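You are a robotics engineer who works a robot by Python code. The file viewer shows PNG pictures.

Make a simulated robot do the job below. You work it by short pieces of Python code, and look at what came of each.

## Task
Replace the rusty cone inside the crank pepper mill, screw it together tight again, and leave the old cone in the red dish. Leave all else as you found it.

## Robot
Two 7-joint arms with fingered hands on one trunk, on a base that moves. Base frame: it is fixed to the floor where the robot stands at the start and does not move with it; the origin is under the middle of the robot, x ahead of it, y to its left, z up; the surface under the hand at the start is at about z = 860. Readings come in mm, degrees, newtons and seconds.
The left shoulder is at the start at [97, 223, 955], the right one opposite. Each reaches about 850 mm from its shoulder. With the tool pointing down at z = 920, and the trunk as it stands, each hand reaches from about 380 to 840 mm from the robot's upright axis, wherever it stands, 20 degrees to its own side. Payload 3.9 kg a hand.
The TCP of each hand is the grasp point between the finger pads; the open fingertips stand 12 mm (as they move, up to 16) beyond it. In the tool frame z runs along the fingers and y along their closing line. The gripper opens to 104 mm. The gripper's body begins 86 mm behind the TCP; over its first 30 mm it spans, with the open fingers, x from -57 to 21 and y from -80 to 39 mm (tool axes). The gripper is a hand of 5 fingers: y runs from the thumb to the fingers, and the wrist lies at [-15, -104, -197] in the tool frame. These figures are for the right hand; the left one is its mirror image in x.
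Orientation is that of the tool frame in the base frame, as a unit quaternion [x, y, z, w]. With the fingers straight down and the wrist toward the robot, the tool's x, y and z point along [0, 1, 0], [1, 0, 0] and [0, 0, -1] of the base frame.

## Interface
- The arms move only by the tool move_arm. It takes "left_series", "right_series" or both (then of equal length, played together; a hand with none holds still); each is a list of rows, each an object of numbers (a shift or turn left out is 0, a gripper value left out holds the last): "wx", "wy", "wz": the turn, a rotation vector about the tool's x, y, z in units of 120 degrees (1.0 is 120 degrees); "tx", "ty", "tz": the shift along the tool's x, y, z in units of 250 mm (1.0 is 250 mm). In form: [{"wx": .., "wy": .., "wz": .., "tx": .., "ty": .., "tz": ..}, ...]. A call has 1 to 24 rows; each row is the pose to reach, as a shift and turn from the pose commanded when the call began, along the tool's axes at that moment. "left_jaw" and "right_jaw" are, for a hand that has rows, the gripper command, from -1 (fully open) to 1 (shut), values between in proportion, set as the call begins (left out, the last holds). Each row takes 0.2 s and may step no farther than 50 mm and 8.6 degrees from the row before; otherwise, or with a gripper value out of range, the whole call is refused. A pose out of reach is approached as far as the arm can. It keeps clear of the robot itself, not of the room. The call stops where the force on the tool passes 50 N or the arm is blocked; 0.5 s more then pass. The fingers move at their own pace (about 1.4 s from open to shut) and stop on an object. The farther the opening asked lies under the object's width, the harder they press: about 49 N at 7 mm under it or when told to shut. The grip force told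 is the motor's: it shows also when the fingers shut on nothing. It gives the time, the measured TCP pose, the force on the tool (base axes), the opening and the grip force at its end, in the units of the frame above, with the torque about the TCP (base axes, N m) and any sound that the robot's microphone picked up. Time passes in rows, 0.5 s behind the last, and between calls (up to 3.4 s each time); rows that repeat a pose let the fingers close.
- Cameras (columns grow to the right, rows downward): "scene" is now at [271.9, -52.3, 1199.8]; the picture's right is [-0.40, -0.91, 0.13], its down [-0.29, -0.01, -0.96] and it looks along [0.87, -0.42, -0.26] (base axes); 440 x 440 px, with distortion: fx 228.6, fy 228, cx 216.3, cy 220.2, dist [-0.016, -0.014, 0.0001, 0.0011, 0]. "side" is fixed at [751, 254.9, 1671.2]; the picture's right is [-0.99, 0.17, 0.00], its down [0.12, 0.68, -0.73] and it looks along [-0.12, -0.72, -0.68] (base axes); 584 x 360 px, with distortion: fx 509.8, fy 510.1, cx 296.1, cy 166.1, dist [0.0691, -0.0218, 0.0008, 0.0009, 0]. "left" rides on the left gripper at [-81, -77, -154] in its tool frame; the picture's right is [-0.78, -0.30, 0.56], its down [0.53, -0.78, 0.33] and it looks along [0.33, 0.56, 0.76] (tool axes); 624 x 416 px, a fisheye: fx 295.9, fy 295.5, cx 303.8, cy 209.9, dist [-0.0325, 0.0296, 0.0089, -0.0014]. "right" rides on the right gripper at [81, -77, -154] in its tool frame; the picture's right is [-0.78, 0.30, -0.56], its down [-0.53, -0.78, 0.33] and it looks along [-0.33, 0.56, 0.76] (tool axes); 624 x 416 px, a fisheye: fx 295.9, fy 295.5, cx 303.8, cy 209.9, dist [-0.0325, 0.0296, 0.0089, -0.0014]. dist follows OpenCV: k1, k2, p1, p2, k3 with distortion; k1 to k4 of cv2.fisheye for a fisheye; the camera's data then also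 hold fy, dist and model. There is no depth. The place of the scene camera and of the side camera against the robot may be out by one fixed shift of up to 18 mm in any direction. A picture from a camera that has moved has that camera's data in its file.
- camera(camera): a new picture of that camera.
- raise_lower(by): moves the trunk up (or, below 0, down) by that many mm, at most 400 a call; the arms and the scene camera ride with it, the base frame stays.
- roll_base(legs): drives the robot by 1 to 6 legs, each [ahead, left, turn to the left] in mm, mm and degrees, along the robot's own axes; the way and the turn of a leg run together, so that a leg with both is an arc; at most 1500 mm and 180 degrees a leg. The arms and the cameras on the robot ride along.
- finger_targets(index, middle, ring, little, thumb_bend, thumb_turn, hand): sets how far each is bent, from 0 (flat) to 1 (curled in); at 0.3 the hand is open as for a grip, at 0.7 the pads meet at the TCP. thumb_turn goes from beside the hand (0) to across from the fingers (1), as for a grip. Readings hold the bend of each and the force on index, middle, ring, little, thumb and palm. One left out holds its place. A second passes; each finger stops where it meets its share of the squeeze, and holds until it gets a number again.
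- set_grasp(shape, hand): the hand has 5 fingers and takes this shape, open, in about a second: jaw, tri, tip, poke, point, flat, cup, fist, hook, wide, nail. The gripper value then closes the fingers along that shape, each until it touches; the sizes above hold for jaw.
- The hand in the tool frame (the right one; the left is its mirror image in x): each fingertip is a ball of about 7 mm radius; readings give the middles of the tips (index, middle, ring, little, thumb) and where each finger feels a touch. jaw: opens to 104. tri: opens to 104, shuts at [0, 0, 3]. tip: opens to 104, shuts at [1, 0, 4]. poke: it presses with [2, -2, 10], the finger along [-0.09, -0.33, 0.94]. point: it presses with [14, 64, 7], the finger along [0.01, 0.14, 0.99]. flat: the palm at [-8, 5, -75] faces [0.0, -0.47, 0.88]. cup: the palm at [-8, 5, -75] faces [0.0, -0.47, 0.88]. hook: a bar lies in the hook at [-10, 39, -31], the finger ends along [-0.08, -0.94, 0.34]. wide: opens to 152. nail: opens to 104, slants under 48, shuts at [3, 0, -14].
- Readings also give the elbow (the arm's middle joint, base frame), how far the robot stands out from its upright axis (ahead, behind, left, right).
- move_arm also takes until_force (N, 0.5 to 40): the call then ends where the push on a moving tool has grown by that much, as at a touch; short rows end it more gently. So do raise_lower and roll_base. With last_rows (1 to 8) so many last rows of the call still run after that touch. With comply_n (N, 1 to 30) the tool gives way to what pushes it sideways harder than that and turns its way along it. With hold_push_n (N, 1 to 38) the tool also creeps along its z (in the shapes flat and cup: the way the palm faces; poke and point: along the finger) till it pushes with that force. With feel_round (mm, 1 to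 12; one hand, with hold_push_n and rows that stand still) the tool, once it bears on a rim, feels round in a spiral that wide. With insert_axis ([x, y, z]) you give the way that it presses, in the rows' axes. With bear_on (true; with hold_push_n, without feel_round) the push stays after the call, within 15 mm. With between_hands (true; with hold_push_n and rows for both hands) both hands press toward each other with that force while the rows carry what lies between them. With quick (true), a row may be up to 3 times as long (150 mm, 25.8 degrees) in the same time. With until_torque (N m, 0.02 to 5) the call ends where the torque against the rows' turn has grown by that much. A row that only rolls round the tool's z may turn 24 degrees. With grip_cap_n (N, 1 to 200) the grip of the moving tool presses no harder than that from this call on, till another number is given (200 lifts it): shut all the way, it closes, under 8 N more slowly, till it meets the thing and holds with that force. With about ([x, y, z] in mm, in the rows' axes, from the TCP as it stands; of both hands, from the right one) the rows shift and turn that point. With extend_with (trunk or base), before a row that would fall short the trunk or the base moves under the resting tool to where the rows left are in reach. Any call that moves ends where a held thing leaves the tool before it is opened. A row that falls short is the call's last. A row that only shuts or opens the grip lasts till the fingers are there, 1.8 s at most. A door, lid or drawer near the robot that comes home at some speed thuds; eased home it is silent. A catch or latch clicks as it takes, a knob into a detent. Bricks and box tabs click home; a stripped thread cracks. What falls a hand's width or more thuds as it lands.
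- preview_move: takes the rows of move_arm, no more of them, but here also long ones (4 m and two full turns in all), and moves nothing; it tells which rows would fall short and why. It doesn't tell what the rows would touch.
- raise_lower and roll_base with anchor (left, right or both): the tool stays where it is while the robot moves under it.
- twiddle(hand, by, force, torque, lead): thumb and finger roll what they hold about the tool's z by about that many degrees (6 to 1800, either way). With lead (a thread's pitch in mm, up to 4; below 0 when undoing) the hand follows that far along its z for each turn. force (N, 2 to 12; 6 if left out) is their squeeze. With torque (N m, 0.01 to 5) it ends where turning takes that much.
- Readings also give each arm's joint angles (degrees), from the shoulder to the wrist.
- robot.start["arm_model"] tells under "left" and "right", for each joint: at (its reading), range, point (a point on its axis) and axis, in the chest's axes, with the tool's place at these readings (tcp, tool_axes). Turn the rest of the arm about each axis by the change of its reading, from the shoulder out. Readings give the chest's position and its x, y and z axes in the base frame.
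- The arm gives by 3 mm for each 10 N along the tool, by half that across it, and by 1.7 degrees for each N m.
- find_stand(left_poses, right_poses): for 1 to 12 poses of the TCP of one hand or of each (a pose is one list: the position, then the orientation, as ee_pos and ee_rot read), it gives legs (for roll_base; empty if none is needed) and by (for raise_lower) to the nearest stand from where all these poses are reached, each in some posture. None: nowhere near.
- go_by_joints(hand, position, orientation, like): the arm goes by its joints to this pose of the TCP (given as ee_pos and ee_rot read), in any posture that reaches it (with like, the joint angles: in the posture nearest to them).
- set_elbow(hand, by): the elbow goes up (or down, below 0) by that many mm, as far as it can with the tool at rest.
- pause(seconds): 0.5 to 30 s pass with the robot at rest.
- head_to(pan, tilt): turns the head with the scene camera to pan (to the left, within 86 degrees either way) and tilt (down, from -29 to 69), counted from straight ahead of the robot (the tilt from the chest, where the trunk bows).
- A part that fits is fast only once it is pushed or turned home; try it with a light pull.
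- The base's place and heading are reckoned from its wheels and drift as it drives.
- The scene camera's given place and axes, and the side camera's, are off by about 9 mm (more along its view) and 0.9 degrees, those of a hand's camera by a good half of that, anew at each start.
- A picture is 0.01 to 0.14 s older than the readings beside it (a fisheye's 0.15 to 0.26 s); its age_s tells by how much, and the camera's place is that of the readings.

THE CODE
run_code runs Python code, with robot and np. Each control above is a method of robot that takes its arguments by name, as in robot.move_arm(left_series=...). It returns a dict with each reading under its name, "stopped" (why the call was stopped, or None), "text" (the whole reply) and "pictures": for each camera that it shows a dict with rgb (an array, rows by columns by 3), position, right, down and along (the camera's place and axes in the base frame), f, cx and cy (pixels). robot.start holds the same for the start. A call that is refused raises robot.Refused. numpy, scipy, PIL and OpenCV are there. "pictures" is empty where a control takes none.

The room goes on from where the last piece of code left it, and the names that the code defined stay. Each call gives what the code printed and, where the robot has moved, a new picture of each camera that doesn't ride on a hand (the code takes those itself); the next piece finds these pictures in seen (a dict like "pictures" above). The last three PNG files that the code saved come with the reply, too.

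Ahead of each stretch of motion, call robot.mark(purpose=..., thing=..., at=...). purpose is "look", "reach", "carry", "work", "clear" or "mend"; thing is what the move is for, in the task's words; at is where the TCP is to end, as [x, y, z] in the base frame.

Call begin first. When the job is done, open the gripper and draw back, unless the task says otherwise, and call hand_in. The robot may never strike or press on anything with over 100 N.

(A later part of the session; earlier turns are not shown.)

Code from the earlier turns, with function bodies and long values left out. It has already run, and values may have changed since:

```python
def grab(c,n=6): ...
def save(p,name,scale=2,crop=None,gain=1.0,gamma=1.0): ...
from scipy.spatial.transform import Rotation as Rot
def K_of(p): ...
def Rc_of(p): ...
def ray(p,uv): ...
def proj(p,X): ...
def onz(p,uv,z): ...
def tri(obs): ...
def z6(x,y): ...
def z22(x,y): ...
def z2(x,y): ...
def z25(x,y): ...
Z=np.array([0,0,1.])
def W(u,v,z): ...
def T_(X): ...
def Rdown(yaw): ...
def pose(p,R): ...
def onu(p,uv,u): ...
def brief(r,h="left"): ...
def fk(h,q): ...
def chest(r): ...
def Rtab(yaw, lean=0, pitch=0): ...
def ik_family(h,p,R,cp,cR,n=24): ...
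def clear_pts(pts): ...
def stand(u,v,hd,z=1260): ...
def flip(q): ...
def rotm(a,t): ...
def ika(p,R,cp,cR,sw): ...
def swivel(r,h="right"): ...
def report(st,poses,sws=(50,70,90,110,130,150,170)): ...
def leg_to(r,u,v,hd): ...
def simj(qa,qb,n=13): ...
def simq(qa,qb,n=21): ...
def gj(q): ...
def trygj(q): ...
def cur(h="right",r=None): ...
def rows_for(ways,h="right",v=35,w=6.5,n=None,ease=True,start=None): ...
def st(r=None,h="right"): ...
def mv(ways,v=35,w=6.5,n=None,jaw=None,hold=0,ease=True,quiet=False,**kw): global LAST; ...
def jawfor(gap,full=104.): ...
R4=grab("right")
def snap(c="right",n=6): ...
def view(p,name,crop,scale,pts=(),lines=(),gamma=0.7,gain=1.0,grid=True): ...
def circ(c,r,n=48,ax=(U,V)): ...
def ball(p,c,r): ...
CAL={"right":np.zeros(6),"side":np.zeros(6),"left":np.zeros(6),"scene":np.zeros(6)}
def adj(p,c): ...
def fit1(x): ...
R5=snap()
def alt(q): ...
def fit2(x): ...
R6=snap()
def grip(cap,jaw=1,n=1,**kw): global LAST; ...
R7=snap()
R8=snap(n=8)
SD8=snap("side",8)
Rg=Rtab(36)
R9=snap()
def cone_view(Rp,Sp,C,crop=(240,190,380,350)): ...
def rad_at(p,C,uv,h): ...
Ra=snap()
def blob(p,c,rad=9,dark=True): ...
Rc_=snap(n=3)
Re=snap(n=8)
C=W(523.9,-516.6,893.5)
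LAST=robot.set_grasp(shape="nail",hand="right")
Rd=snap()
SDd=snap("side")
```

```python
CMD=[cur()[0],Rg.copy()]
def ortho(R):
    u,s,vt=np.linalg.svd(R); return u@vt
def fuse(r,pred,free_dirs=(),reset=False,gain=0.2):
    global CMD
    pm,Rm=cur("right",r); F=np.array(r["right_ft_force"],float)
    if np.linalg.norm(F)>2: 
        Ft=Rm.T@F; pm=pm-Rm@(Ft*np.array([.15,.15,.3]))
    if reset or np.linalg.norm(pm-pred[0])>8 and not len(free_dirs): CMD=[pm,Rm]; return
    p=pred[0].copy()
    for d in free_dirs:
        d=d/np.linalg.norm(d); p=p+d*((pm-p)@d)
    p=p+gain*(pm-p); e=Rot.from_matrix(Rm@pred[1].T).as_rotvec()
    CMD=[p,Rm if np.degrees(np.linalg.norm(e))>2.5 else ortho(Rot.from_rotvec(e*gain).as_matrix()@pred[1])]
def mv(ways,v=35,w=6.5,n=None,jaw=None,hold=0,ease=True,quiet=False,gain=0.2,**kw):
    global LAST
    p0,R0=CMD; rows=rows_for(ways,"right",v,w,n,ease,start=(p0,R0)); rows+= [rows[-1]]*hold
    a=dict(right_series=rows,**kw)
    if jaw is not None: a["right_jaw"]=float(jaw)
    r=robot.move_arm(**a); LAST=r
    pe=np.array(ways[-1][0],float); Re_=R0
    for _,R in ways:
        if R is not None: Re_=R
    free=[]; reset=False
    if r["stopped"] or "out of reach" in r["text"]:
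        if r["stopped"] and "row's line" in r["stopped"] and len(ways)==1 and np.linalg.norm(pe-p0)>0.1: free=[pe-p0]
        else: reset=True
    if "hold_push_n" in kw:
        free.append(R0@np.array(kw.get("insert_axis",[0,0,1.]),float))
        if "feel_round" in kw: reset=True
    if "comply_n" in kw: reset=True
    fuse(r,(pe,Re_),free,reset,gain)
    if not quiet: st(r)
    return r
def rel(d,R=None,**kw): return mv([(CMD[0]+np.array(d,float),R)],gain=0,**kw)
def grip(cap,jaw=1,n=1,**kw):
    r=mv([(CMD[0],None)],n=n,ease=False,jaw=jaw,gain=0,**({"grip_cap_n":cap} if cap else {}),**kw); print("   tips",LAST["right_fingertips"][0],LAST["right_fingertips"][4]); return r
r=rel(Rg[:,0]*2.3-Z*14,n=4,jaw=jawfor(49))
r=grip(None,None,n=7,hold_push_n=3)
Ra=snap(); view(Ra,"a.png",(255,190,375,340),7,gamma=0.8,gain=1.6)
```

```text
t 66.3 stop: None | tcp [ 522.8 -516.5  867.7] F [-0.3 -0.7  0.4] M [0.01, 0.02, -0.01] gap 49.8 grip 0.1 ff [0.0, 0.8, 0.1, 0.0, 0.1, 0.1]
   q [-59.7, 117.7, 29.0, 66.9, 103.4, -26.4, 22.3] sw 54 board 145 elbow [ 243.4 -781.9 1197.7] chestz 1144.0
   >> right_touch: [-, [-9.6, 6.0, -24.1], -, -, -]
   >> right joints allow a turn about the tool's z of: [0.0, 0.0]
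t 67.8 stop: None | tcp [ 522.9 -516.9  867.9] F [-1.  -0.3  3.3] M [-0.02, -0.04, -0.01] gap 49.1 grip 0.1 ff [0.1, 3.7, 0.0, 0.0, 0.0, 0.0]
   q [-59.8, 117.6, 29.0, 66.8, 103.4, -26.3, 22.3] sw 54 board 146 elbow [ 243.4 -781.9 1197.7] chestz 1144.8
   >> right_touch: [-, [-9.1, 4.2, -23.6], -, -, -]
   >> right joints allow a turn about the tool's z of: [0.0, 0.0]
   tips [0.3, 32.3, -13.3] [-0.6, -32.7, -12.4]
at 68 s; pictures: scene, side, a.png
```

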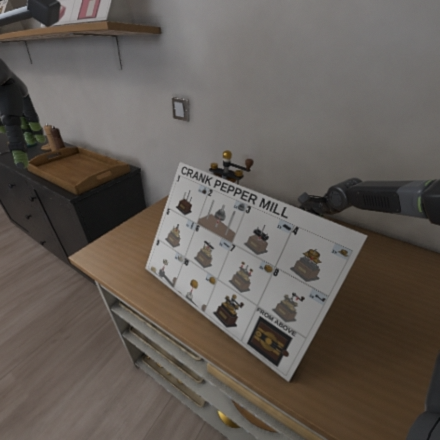

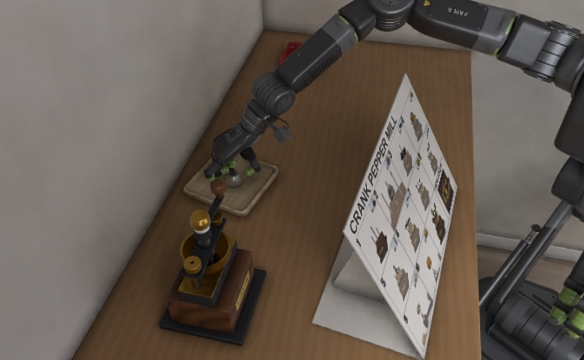

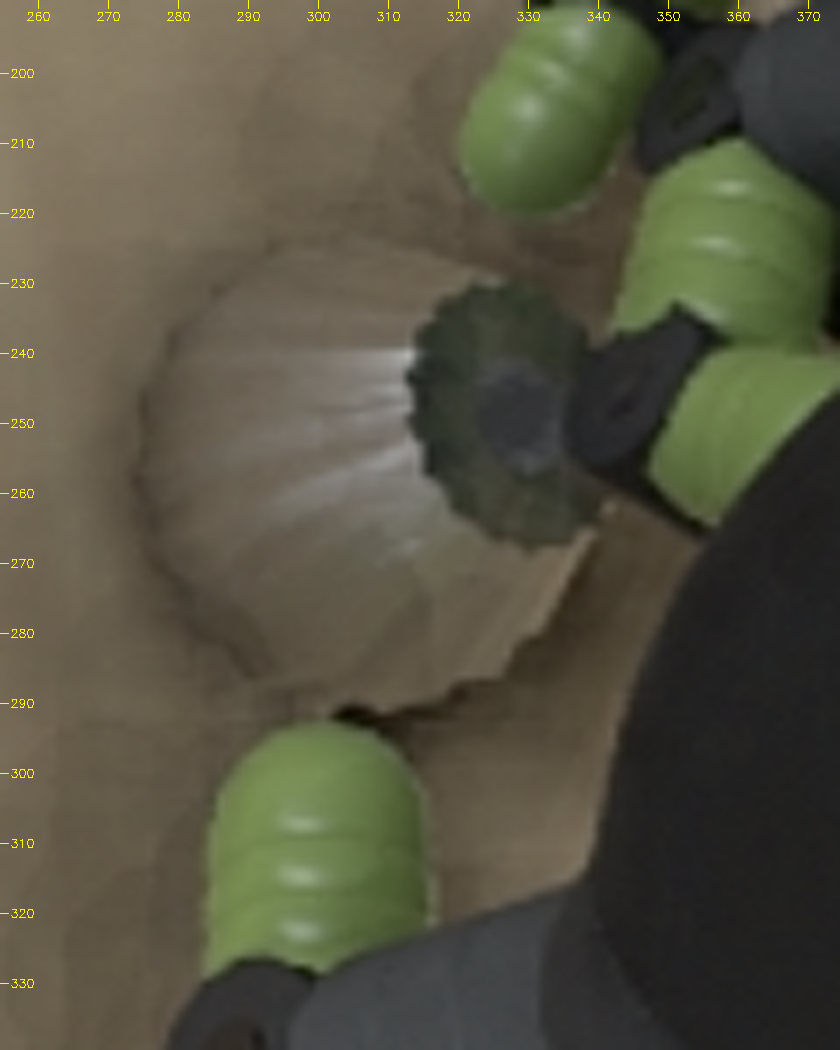

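```python
view(R8,"a.png",(125,205,215,350),7,gamma=0.9,gain=1.3)
view(R4,"b.png",(130,190,250,380),5,gamma=0.9,gain=1.3)
view(SD8,"c.png",(225,155,290,222),14,gamma=0.9,gain=1.3)
```

```text
at 68 s; pictures: a.png, b.png, c.png
```

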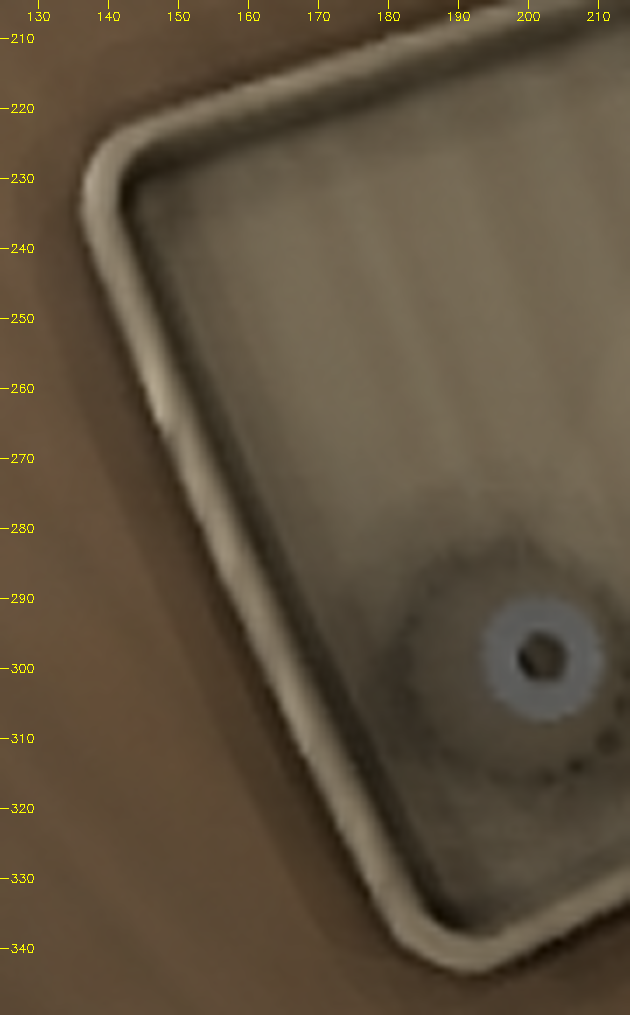

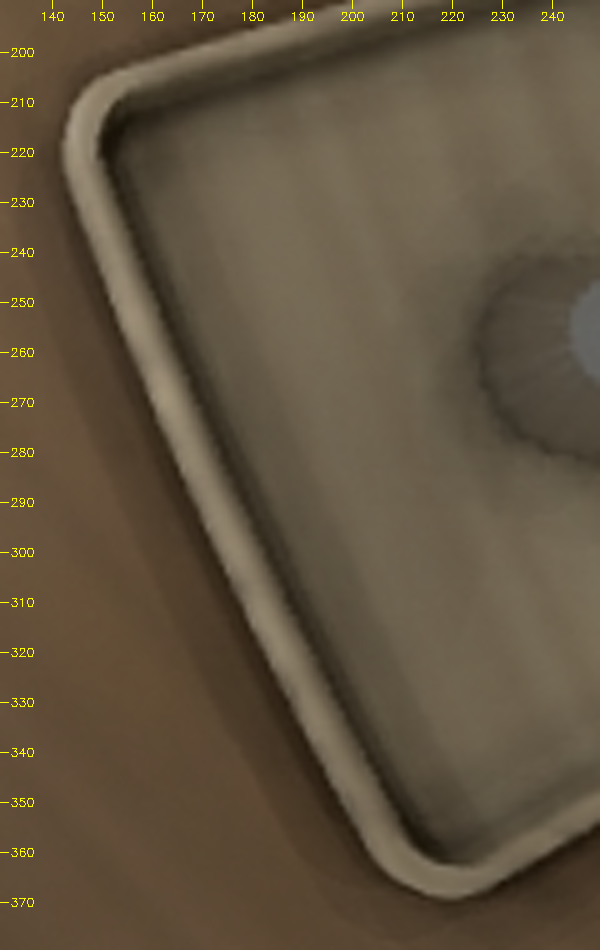

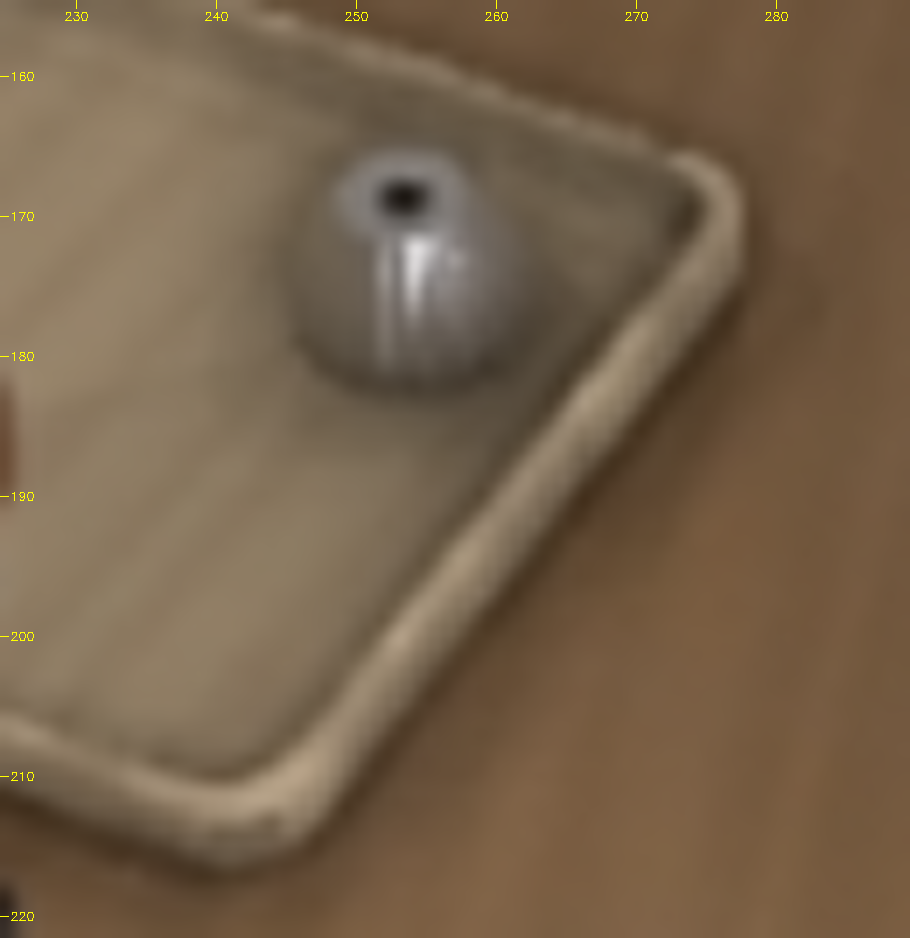

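```python
a8=adj(R8,CAL["right"]); a4=adj(R4,CAL["right"]); s8=adj(SD8,CAL["side"])
for z_ in (870,875,880):
    print(z_,[T_(onz(p_,uv,z_))[:,:2].round(1).tolist() for p_,uv in ((a8,[(145.6,253),(160.2,289),(174,320)]),(a4,[(155.3,250),(177.3,300),(199.3,345)]),(s8,[(265.6,183.3),(252.6,199.5)]))])
print(T_(tri([(a8,(186.8,339.8)),(a4,(212.5,364)),(s8,(276,168))])[0]),T_(tri([(a8,(139.7,227.5)),(a4,(147.3,211.5)),(s8,(241.7,211.8))])[0]))
robot.mark(purpose="mend",thing="new cone",at=list(C-Z*15))
r=rel(Z*26-Rg[:,0]*1.0,n=3)
LAST=robot.set_grasp(shape="tip",hand="right")
grip(12,jawfor(48))
Rd=snap(); SDd=snap("side"); cone_view(Rd,SDd,CMD[0]*[1,1,0]+Z*892.5)
```

```text
870 [[[461.9, -455.1], [450.6, -501.8], [440.4, -542.0]], [[460.2, -457.3], [449.4, -504.9], [438.6, -548.6]], [[452.2, -525.8], [465.4, -472.7]]]
875 [[[461.0, -455.8], [449.8, -501.8], [439.8, -541.5]], [[459.1, -457.9], [448.6, -504.6], [437.9, -547.5]], [[450.6, -521.0], [463.8, -468.3]]]
880 [[[460.0, -456.4], [449.1, -501.9], [439.2, -541.0]], [[458.1, -458.5], [447.7, -504.3], [437.3, -546.4]], [[449.1, -516.3], [462.1, -463.9]]]
[ 436.6 -567.6  880.7] [ 472.1 -425.6  880.1]
t 69.1 stop: None | tcp [ 524.  -518.6  891.5] F [-0.5  0.2 -0.8] M [0.01, -0.05, 0.01] gap 49.1 grip 0.0 ff [0.1, 0.0, 0.0, 0.0, 0.0, 0.0]
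   q [-55.6, 116.6, 28.7, 68.0, 102.7, -29.7, 21.7] sw 57 board 151 elbow [ 241.5 -786.1 1206.4] chestz 1144.1
   >> right joints allow a turn about the tool's z of: [80.0, 0.0]
t 71.5 stop: None | tcp [ 523.8 -518.6  891.5] F [ 0.3 -0.1  0.1] M [-0.02, 0.02, 0.0] gap 47.4 grip 0.1 ff [0.0, 0.0, 0.0, 0.0, 0.0, 0.0]
   q [-55.6, 116.6, 28.7, 68.0, 102.7, -29.7, 21.7] sw 57 board 151 elbow [ 241.5 -786.1 1206.4] chestz 1144.1
   >> right joints allow a turn about the tool's z of: [80.0, 0.0]
   tips [-0.5, 31.2, 4.4] [0.4, -30.7, 2.1]
at 72 s; pictures: scene, side, a.png, b.png
```

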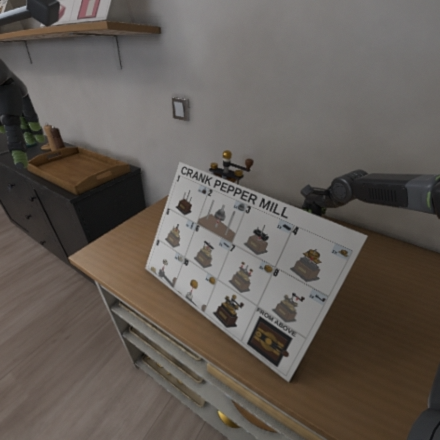

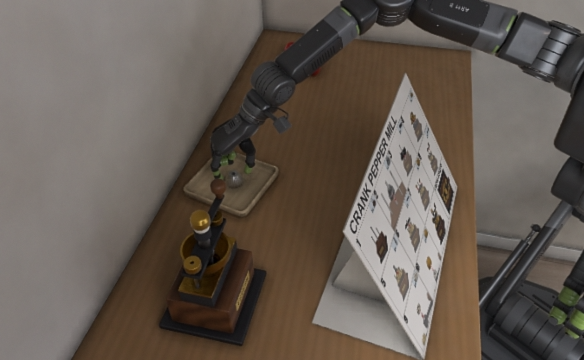

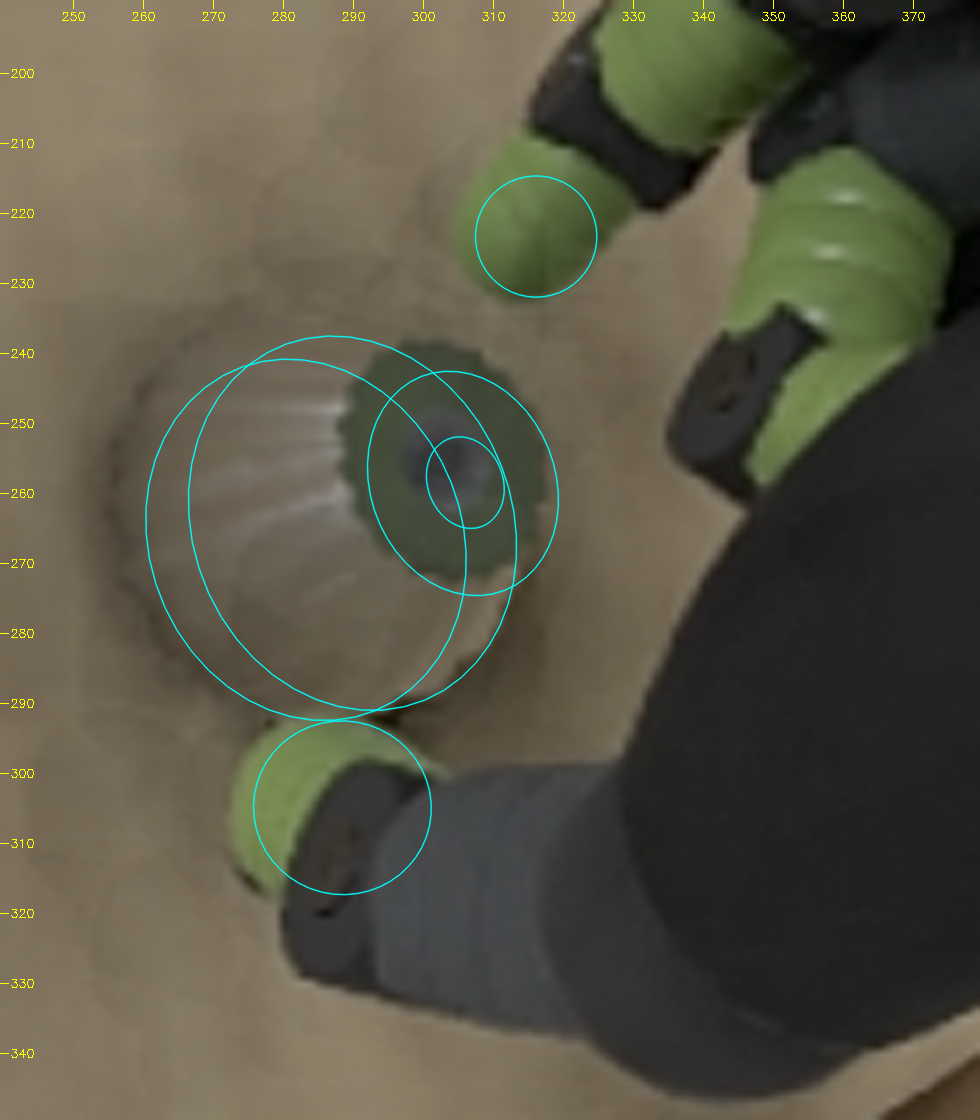

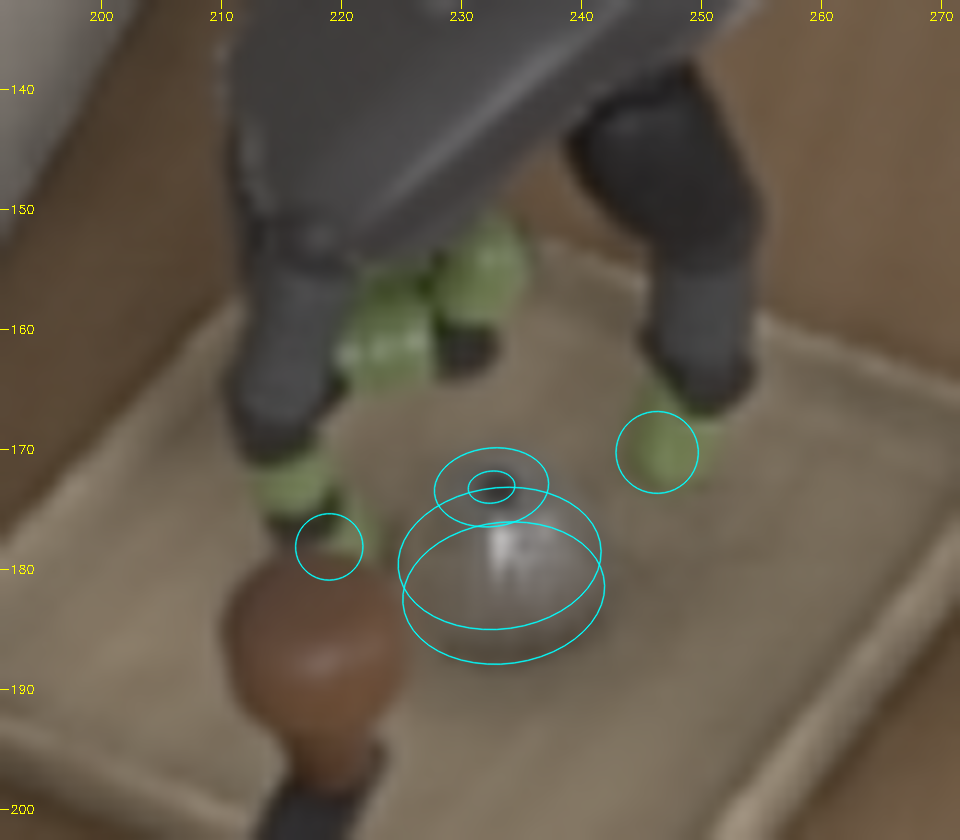

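```python
snaps=[R4,R5,R6,R7,R8,R9,Ra,Rc_,Re,Rd]
MT=ortho(np.mean([p_["R"].T@Rc_of(p_) for p_ in snaps],0)); PT0=np.array([81.,-77,-154])
print(np.round(MT,4).tolist())
def camT(c=None):
    q={k:R4[k] for k in ("f","fy","cx","cy","dist","model")}; q["position"]=PT0; q["right"],q["down"],q["along"]=MT[:,0],MT[:,1],MT[:,2]
    return adj(q,CAL["right"] if c is None else c)
CT=camT()
print("held cone",onz(CT,(317.2,255.2),-14.5),"now",onz(CT,(302.7,255.3),CMD[0][2]-892.7),T_(CMD[0]))
d=onz(CT,(302.7,255.3),CMD[0][2]-892.7)-onz(CT,(317.2,255.2),-14.5); d[2]=0
tgt=CMD[0]+Rg@d; tgt[2]=879.5
r=mv([(tgt,None)],n=3,gain=0)
r=grip(None,None,n=5,hold_push_n=3)
r=grip(12,1,n=9,hold_push_n=3)
Ra=snap(); view(Ra,"a.png",(255,210,355,320),8,gamma=0.9,gain=2)
```

```text
[[-0.7763, -0.5344, -0.3345], [0.2951, -0.7769, 0.5562], [-0.5571, 0.3331, 0.7608]]
held cone [ -0.5  -0.1 -14.5] now [1.  2.7 0.2] [ 523.9 -517.3  892.9]
t 72.5 stop: None | tcp [ 526.3 -514.8  878.2] F [-0.4 -0.5 -1.2] M [0.02, 0.0, -0.02] gap 46.7 grip 0.1 ff [0.0, 0.1, 0.0, 0.0, 0.0, 0.0]
   q [-58.8, 117.6, 29.7, 66.4, 104.1, -28.1, 21.1] sw 56 board 147 elbow [ 243.6 -779.9 1203.1] chestz 1144.1
   >> right joints allow a turn about the tool's z of: [70.0, 0.0]
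t 73.8 stop: None | tcp [ 525.1 -515.1  878.2] F [-0.4 -0.3  3.3] M [-0.03, 0.03, -0.02] gap 47.5 grip 0.0 ff [1.2, 0.0, 0.0, 0.0, 1.7, 0.1]
   q [-59.2, 117.6, 29.9, 66.1, 104.4, -27.9, 20.8] sw 55 board 147 elbow [ 243.3 -779.5 1202. ] chestz 1144.0
   >> right_touch: [[3.1, 34.0, 12.8], -, -, -, [4.4, -35.9, 12.4]]
   >> right joints allow a turn about the tool's z of: [70.0, 0.0]
   tips [-0.5, 31.2, 4.4] [0.2, -32.6, 2.5]
t 76.1 stop: None | tcp [ 525.4 -515.2  878.3] F [0.9 0.6 2.5] M [-0.01, -0.07, -0.01] gap 31.7 grip 12.0 ff [14.8, 0.0, 0.0, 0.0, 12.2, 0.0]
   q [-59.2, 117.6, 29.8, 66.2, 104.3, -27.8, 21.0] sw 55 board 147 elbow [ 247.  -778.2 1201.9] chestz 1144.0
   >> right_touch: [[1.3, 17.2, 5.5], -, -, -, [0.4, -22.9, 2.7]]
   >> right joints allow a turn about the tool's z of: [70.0, 0.0]
   tips [1.2, 20.5, 4.4] [-0.6, -27.6, 3.4]
at 76 s; pictures: scene, side, a.png
```

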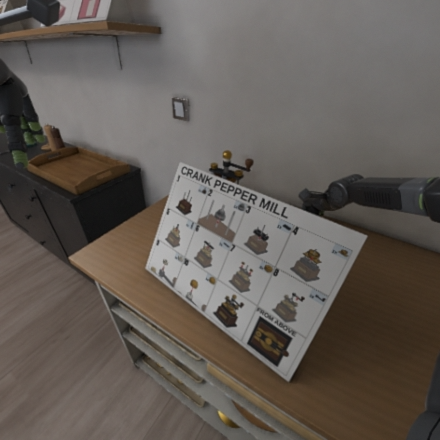

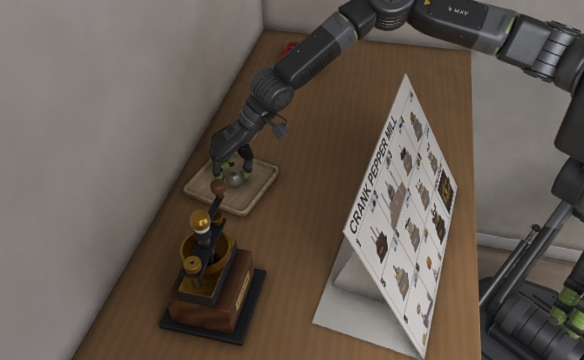

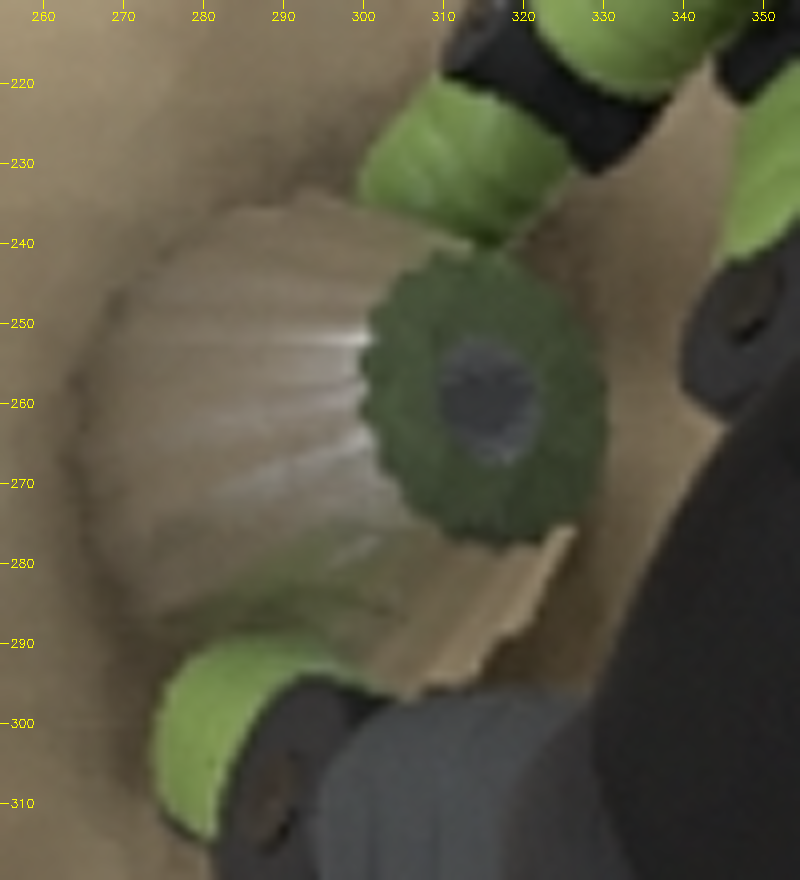

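```python
robot.mark(purpose="mend",thing="new cone",at=list(W(449,-499,894)))
r=rel(Z*8,n=4)
assert r["stopped"] is None
Rb=snap(n=3); view(Rb,"b.png",(255,210,355,320),6,gamma=0.9,gain=2)
Rg2=Rtab(12)
if r["right_finger_gap"]>31:
    r=mv([(W(520,-514,897),Rg),(W(505,-511,900),Rtab(32)),(W(449.5,-499.5,899.5),Rg2)],v=7,w=3)
Ra=snap(); view(Ra,"a.png",(220,160,390,370),5,gamma=0.9,gain=1.7)
```

```text
t 77.3 stop: None | tcp [ 525.4 -516.7  882.2] F [-0.5 -0.6 -1.4] M [0.0, 0.01, -0.01] gap 30.5 grip 12.1 ff [11.4, 0.0, 0.0, 0.1, 11.3, 0.1]
   q [-57.8, 117.4, 29.5, 66.7, 103.8, -28.8, 21.2] sw 56 board 149 elbow [ 248.  -781.8 1203.8] chestz 1145.3
   >> right_touch: [[0.1, 15.2, 4.5], -, -, -, [0.3, -23.3, 3.4]]
   >> right joints allow a turn about the tool's z of: [70.0, 0.0]
at 77 s; pictures: scene, side, b.png, a.png
```

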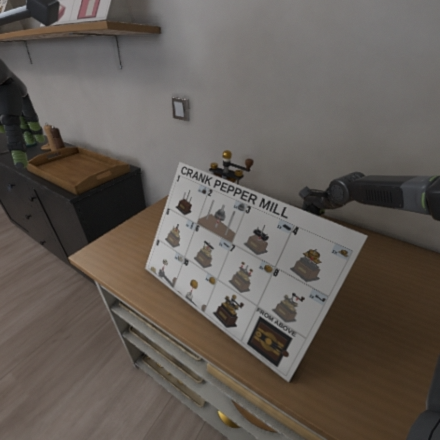

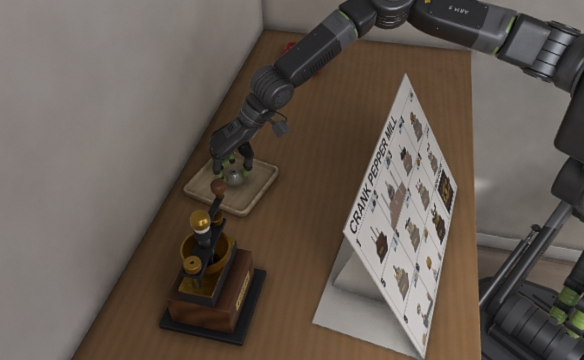

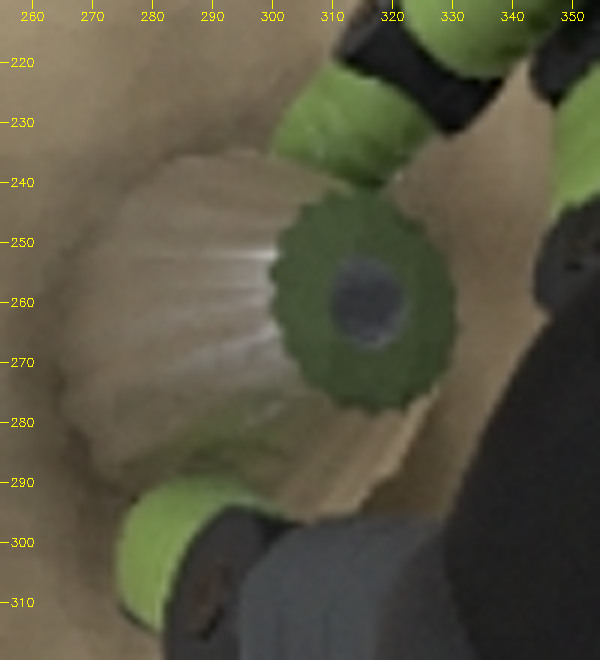

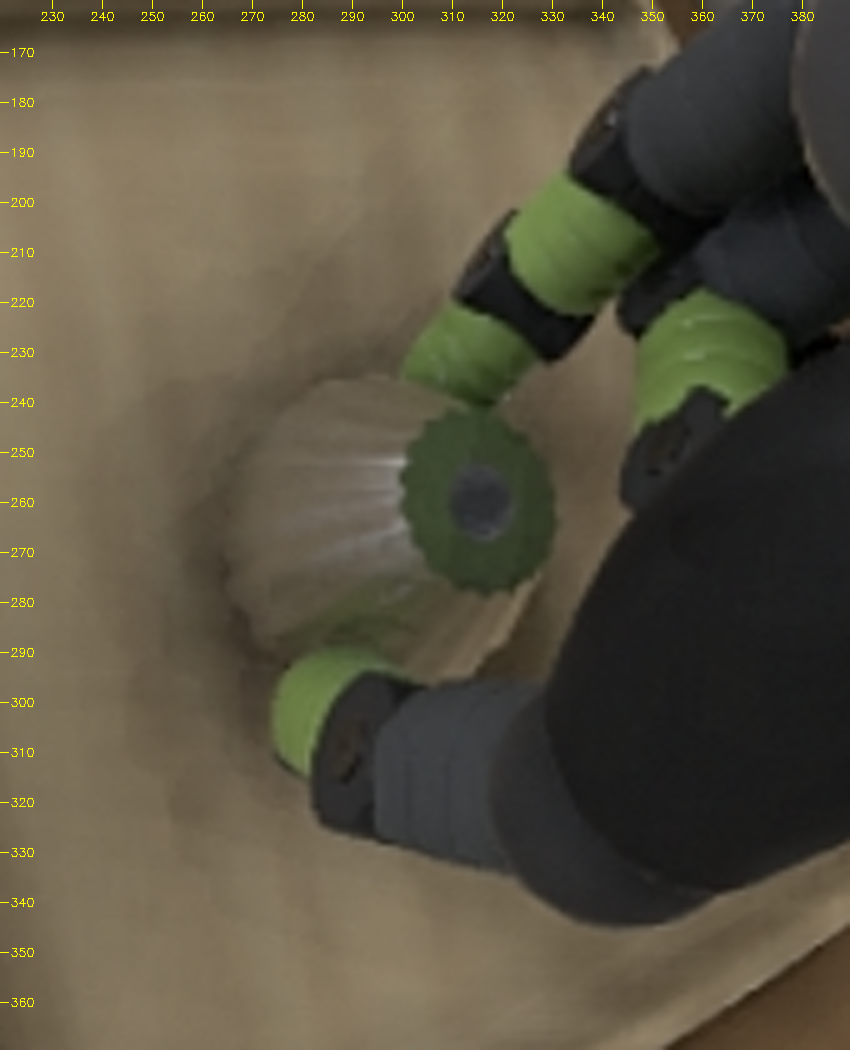

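```python
print(T_(CMD[0])); CMD[0][2]=882.6
tg=W(449,-500,899.5)+Rg2[:,1]*3.6
r=mv([(W(521,-515,897),Rg),(W(506,-512,900),Rtab(32)),(tg,Rg2)],v=7,w=3)
Ra=snap(); 
view(Ra,"a.png",(200,150,390,380),5,gamma=0.9,gain=1.7,lines=[proj(CT,circ([0,-3.7,CMD[0][2]-880],20,ax=(np.eye(3)[0],np.eye(3)[1])))],pts=[proj(CT,[0,-3.7,CMD[0][2]-880])])
```

```text
[ 525.3 -514.5  885.6]
t 80.5 stop: None | tcp [ 450.3 -499.2  901.4] F [ 0.7 -0.4 -2. ] M [0.02, -0.02, -0.01] gap 30.4 grip 12.1 ff [11.3, 0.0, 0.0, 0.0, 11.1, 0.0]
   q [-43.2, 124.3, 16.0, 89.8, 71.4, -43.1, 85.5] sw 50 board 110 elbow [ 229.3 -767.4 1257.2] chestz 1145.3
   >> right_touch: [[0.3, 15.3, 3.9], -, -, -, [-0.4, -23.3, 4.5]]
   >> right joints allow a turn about the tool's z of: [80.0, -30.0]
at 80 s; pictures: scene, side, a.png
```

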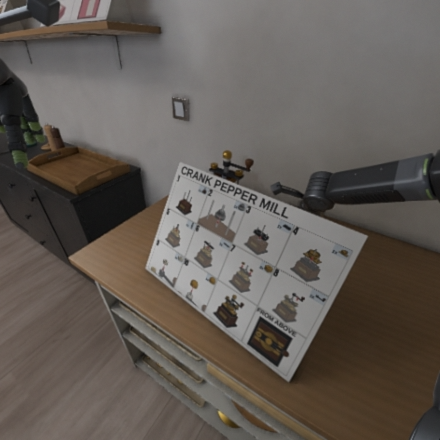

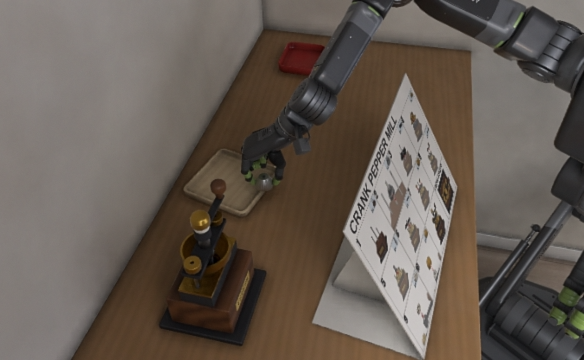

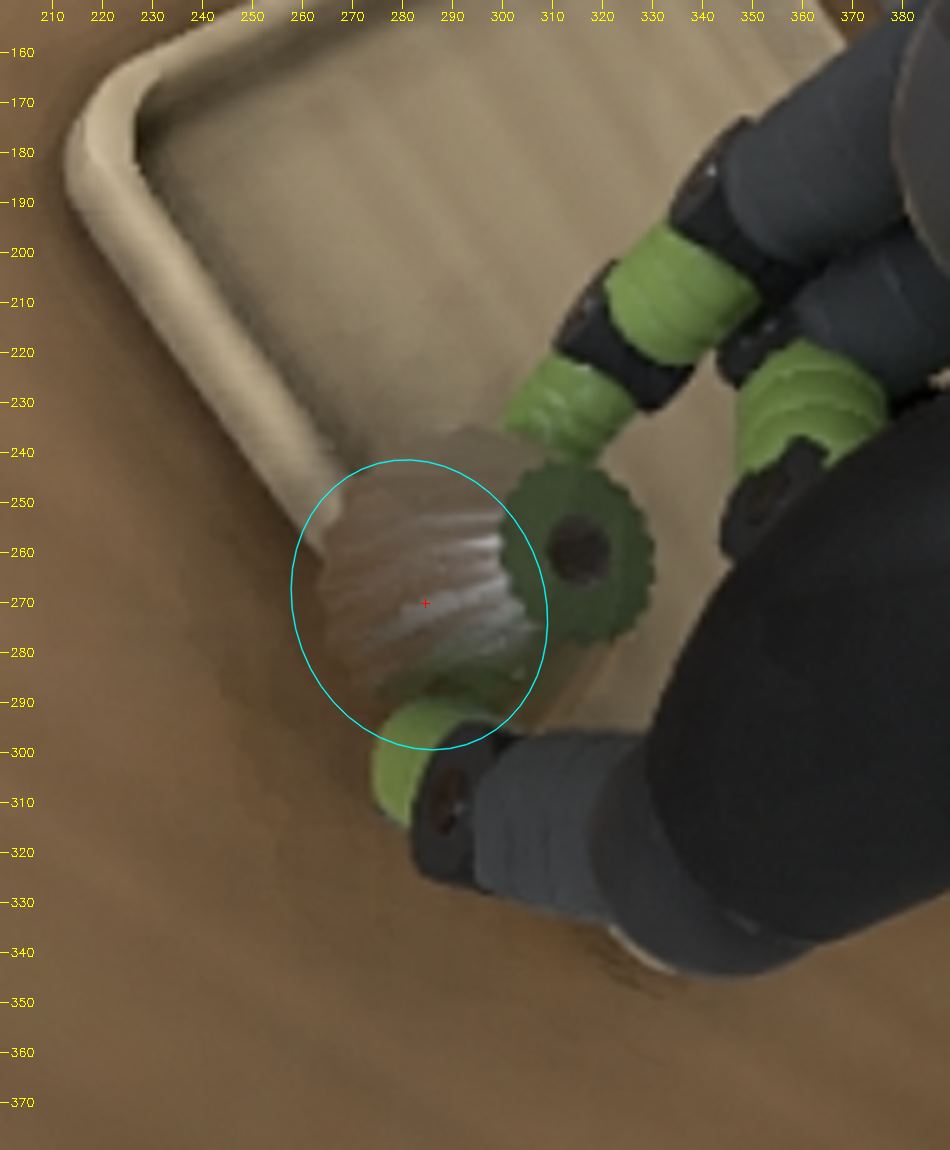

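```python
r=rel(-Z*13,n=6,ease=False,until_force=1.5)
Rb=snap(n=3); view(Rb,"b.png",(255,210,355,320),6,gamma=0.9,gain=2)
z0=CMD[0][2]; print(z0)
r=rel(-Z*5,n=5,ease=False,grip_cap_n=5,jaw=1)
Ra=snap(); view(Ra,"a.png",(255,210,355,320),6,gamma=0.9,gain=2)
```

```text
t 82.0 stop: None | tcp [ 450.8 -500.   888.7] F [ 0.2 -0.1 -0.4] M [0.0, 0.0, -0.01] gap 30.4 grip 11.9 ff [11.3, 0.1, 0.0, 0.0, 11.1, 0.1]
   q [-45.3, 124.4, 16.2, 89.4, 69.8, -41.9, 87.2] sw 49 board 108 elbow [ 229.5 -766.5 1250.1] chestz 1145.3
   >> right_touch: [[-0.3, 15.1, 3.9], -, -, -, [0.2, -23.2, 3.8]]
   >> right joints allow a turn about the tool's z of: [70.0, -30.0]
887.000033488972
t 83.5 stop: None | tcp [ 452.  -501.   886.6] F [-0.4  0.2  3.3] M [0.0, -0.02, 0.01] gap 31.4 grip 5.0 ff [4.8, 0.1, 0.0, 0.0, 5.7, 0.0]
   q [-46.0, 124.5, 16.4, 89.0, 69.6, -41.4, 87.5] sw 49 board 108 elbow [ 231.9 -760.2 1247.7] chestz 1143.7
   >> right_touch: [[-0.3, 14.5, 4.1], -, -, -, [-0.5, -23.0, 3.5]]
   >> right joints allow a turn about the tool's z of: [70.0, -30.0]
at 83 s; pictures: scene, side, b.png, a.png
```

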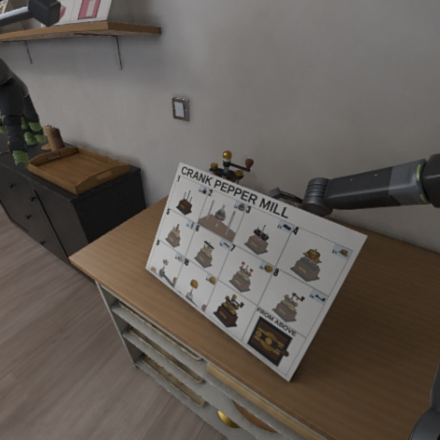

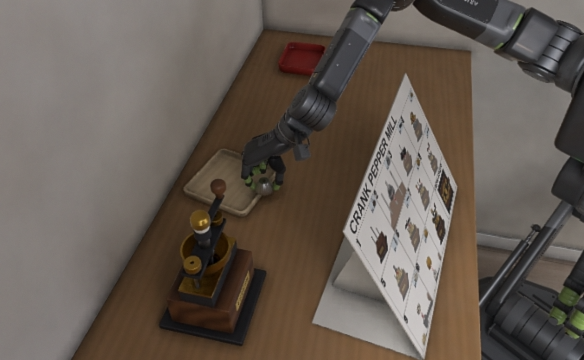

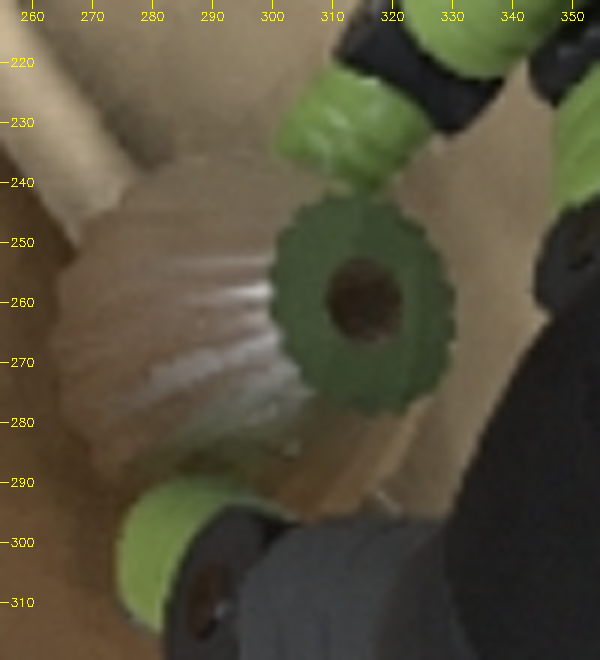

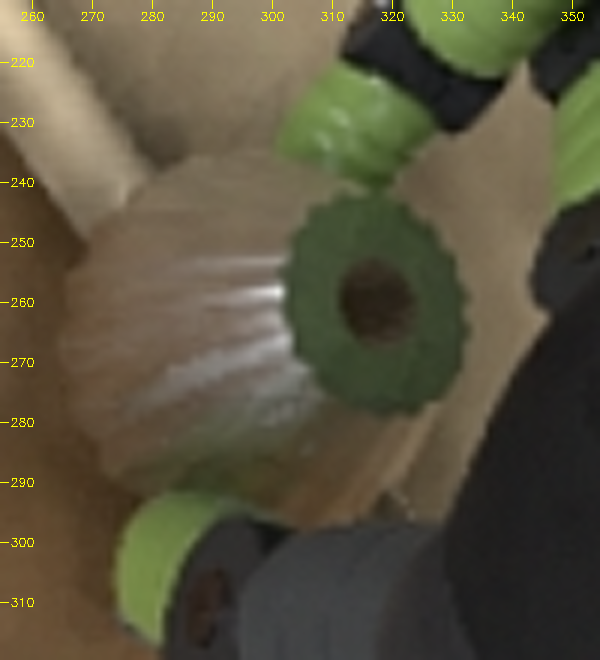

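```python
r=rel(-Z*3,n=4,ease=False)
Ra=snap(); view(Ra,"a.png",(255,210,355,320),6,gamma=0.9,gain=2); print(T_(CMD[0]))
```

```text
t 84.4 stop: None | tcp [ 452.6 -500.5  883.1] F [-1.2 -0.1  3. ] M [0.01, 0.05, 0.01] gap 30.5 grip 5.7 ff [4.8, 0.1, 0.0, 0.1, 6.2, 0.0]
   q [-46.6, 124.6, 16.5, 88.7, 69.5, -41.2, 87.7] sw 49 board 107 elbow [ 231.1 -759.9 1250.4] chestz 1143.7
   >> right_touch: [[-0.3, 15.0, 3.5], -, -, -, [-0.7, -23.1, 3.5]]
   >> right joints allow a turn about the tool's z of: [70.0, -30.0]
[ 452.  -499.2  879. ]
at 84 s; pictures: scene, side, a.png
```

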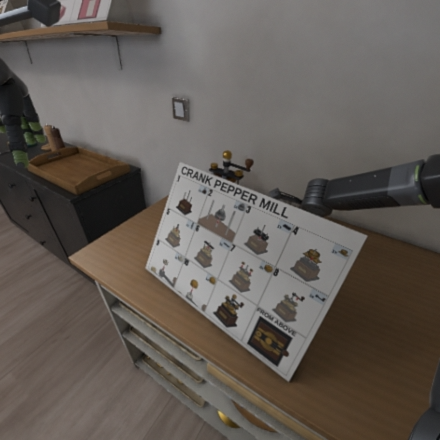

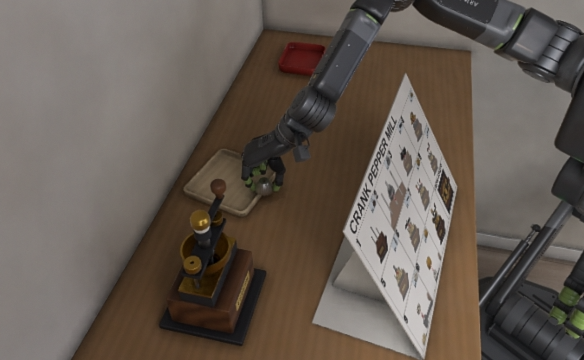

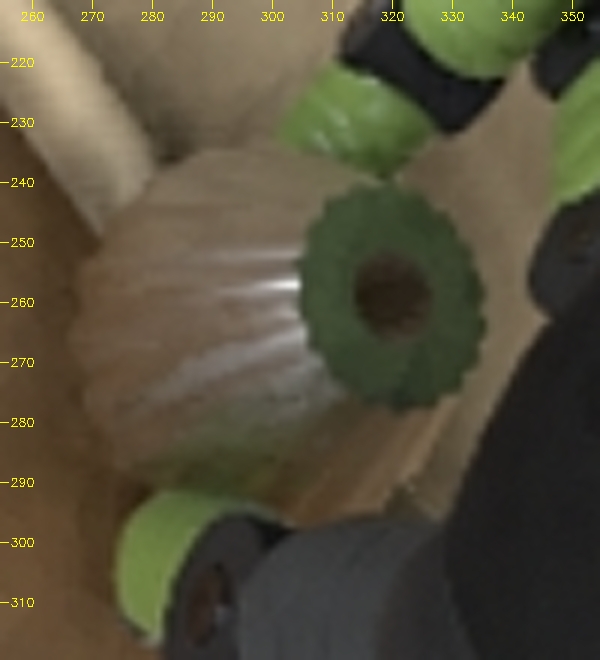

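```python
robot.mark(purpose="carry",thing="new cone",at=list(W(430,-570,1060)))
grip(18,1,n=2)
r=rel(Z*22,n=4); assert r["stopped"] is None
Rb=snap(n=4); view(Rb,"b.png",(255,210,355,320),6,gamma=0.9,gain=2)
r=mv([(W(445,-520,950),Rtab(15)),(W(425,-585,1060),Rtab(25))],v=20,w=3); assert r["stopped"] is None
Ra=snap(n=4); view(Ra,"a.png",(255,210,355,320),6,gamma=0.9,gain=2)
cp,cR=chest(LAST)
for P_ in [T_(cur()[0]),(410,-600,1100),(395,-610,1100),(380,-620,1110),(360,-630,1110)]:
    print(P_,[np.round(flip(ika(W(*P_),Rtab(25),cp,cR,sw)[0])[:3]) for sw in (80,90,100,110,120,130)])
```

```text
t 85.3 stop: None | tcp [ 452.3 -500.5  882.9] F [-2.  -1.2  3.5] M [0.02, 0.0, 0.0] gap 28.8 grip 18.0 ff [17.5, 0.0, 0.1, 0.0, 18.8, 0.0]
   q [-46.6, 124.6, 16.5, 88.8, 69.4, -41.2, 87.8] sw 49 board 107 elbow [ 231.1 -759.9 1250.4] chestz 1143.7
   >> right_touch: [[-0.6, 15.1, 4.6], -, -, -, [-0.1, -22.9, 3.8]]
   >> right joints allow a turn about the tool's z of: [70.0, -30.0]
   tips [-1.0, 19.0, 4.4] [0.0, -26.5, 2.2]
t 86.5 stop: None | tcp [ 452.8 -499.5  902.5] F [-0.5  0.7 -1.2] M [-0.02, -0.04, -0.04] gap 27.7 grip 17.8 ff [17.7, 0.0, 0.1, 0.1, 17.6, 0.0]
   q [-43.3, 124.3, 16.2, 89.5, 71.6, -43.1, 85.1] sw 50 board 111 elbow [ 227.5 -769.3 1258.4] chestz 1145.2
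   >> right_touch: [[-0.1, 15.2, 4.9], -, -, -, [-0.5, -21.6, 3.5]]
   >> right joints allow a turn about the tool's z of: [80.0, -30.0]
t 89.0 stop: None | tcp [ 421.3 -585.9 1062.3] F [-0.4 -0.9 -1.9] M [0.01, -0.02, -0.01] gap 27.1 grip 17.9 ff [17.4, 0.1, 0.0, 0.1, 17.4, 0.0]
   q [9.4, 111.6, -3.8, 100.0, 85.4, -60.4, 46.6] sw 78 board 179 elbow [ 178.6 -908.4 1260.8] chestz 1142.8
   >> right_touch: [[-0.2, 15.9, 3.8], -, -, -, [0.2, -21.9, 3.3]]
   >> right joints allow a turn about the tool's z of: [140.0, -130.0]
[ 421.3 -585.9 1062.3] [array([-171.,   70.,  178.]), array([-172.,   77., -175.]), array([ 176.,   85., -156.]), array([ 69.,  86., -42.]), array([43., 80., -9.]), array([40., 72., -0.])]
(410, -600, 1100) [array([-164.,   66.,  175.]), array([-163.,   73., -179.]), array([-167.,   81., -169.]), array([ 152.,   87., -121.]), array([ 55.,  83., -18.]), array([48., 76., -4.])]
(395, -610, 1100) [array([-158.,   65.,  169.]), array([-154.,   72.,  172.]), array([-151.,   80.,  176.]), array([-148.,   88.,  179.]), array([36., 85.,  2.]), array([39., 77.,  5.])]
(380, -620, 1110) [array([-153.,   63.,  165.]), array([-148.,   70.,  168.]), array([-142.,   78.,  168.]), array([-128.,   85.,  161.]), array([15., 86., 24.]), array([34., 79., 12.])]
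(360, -630, 1110) [array([-147.,   61.,  161.]), array([-141.,   68.,  161.]), array([-132.,   76.,  159.]), array([-111.,   83.,  145.]), array([-24.,  86.,  64.]), array([21., 80., 25.])]
at 89 s; pictures: scene, side, b.png, a.png
```

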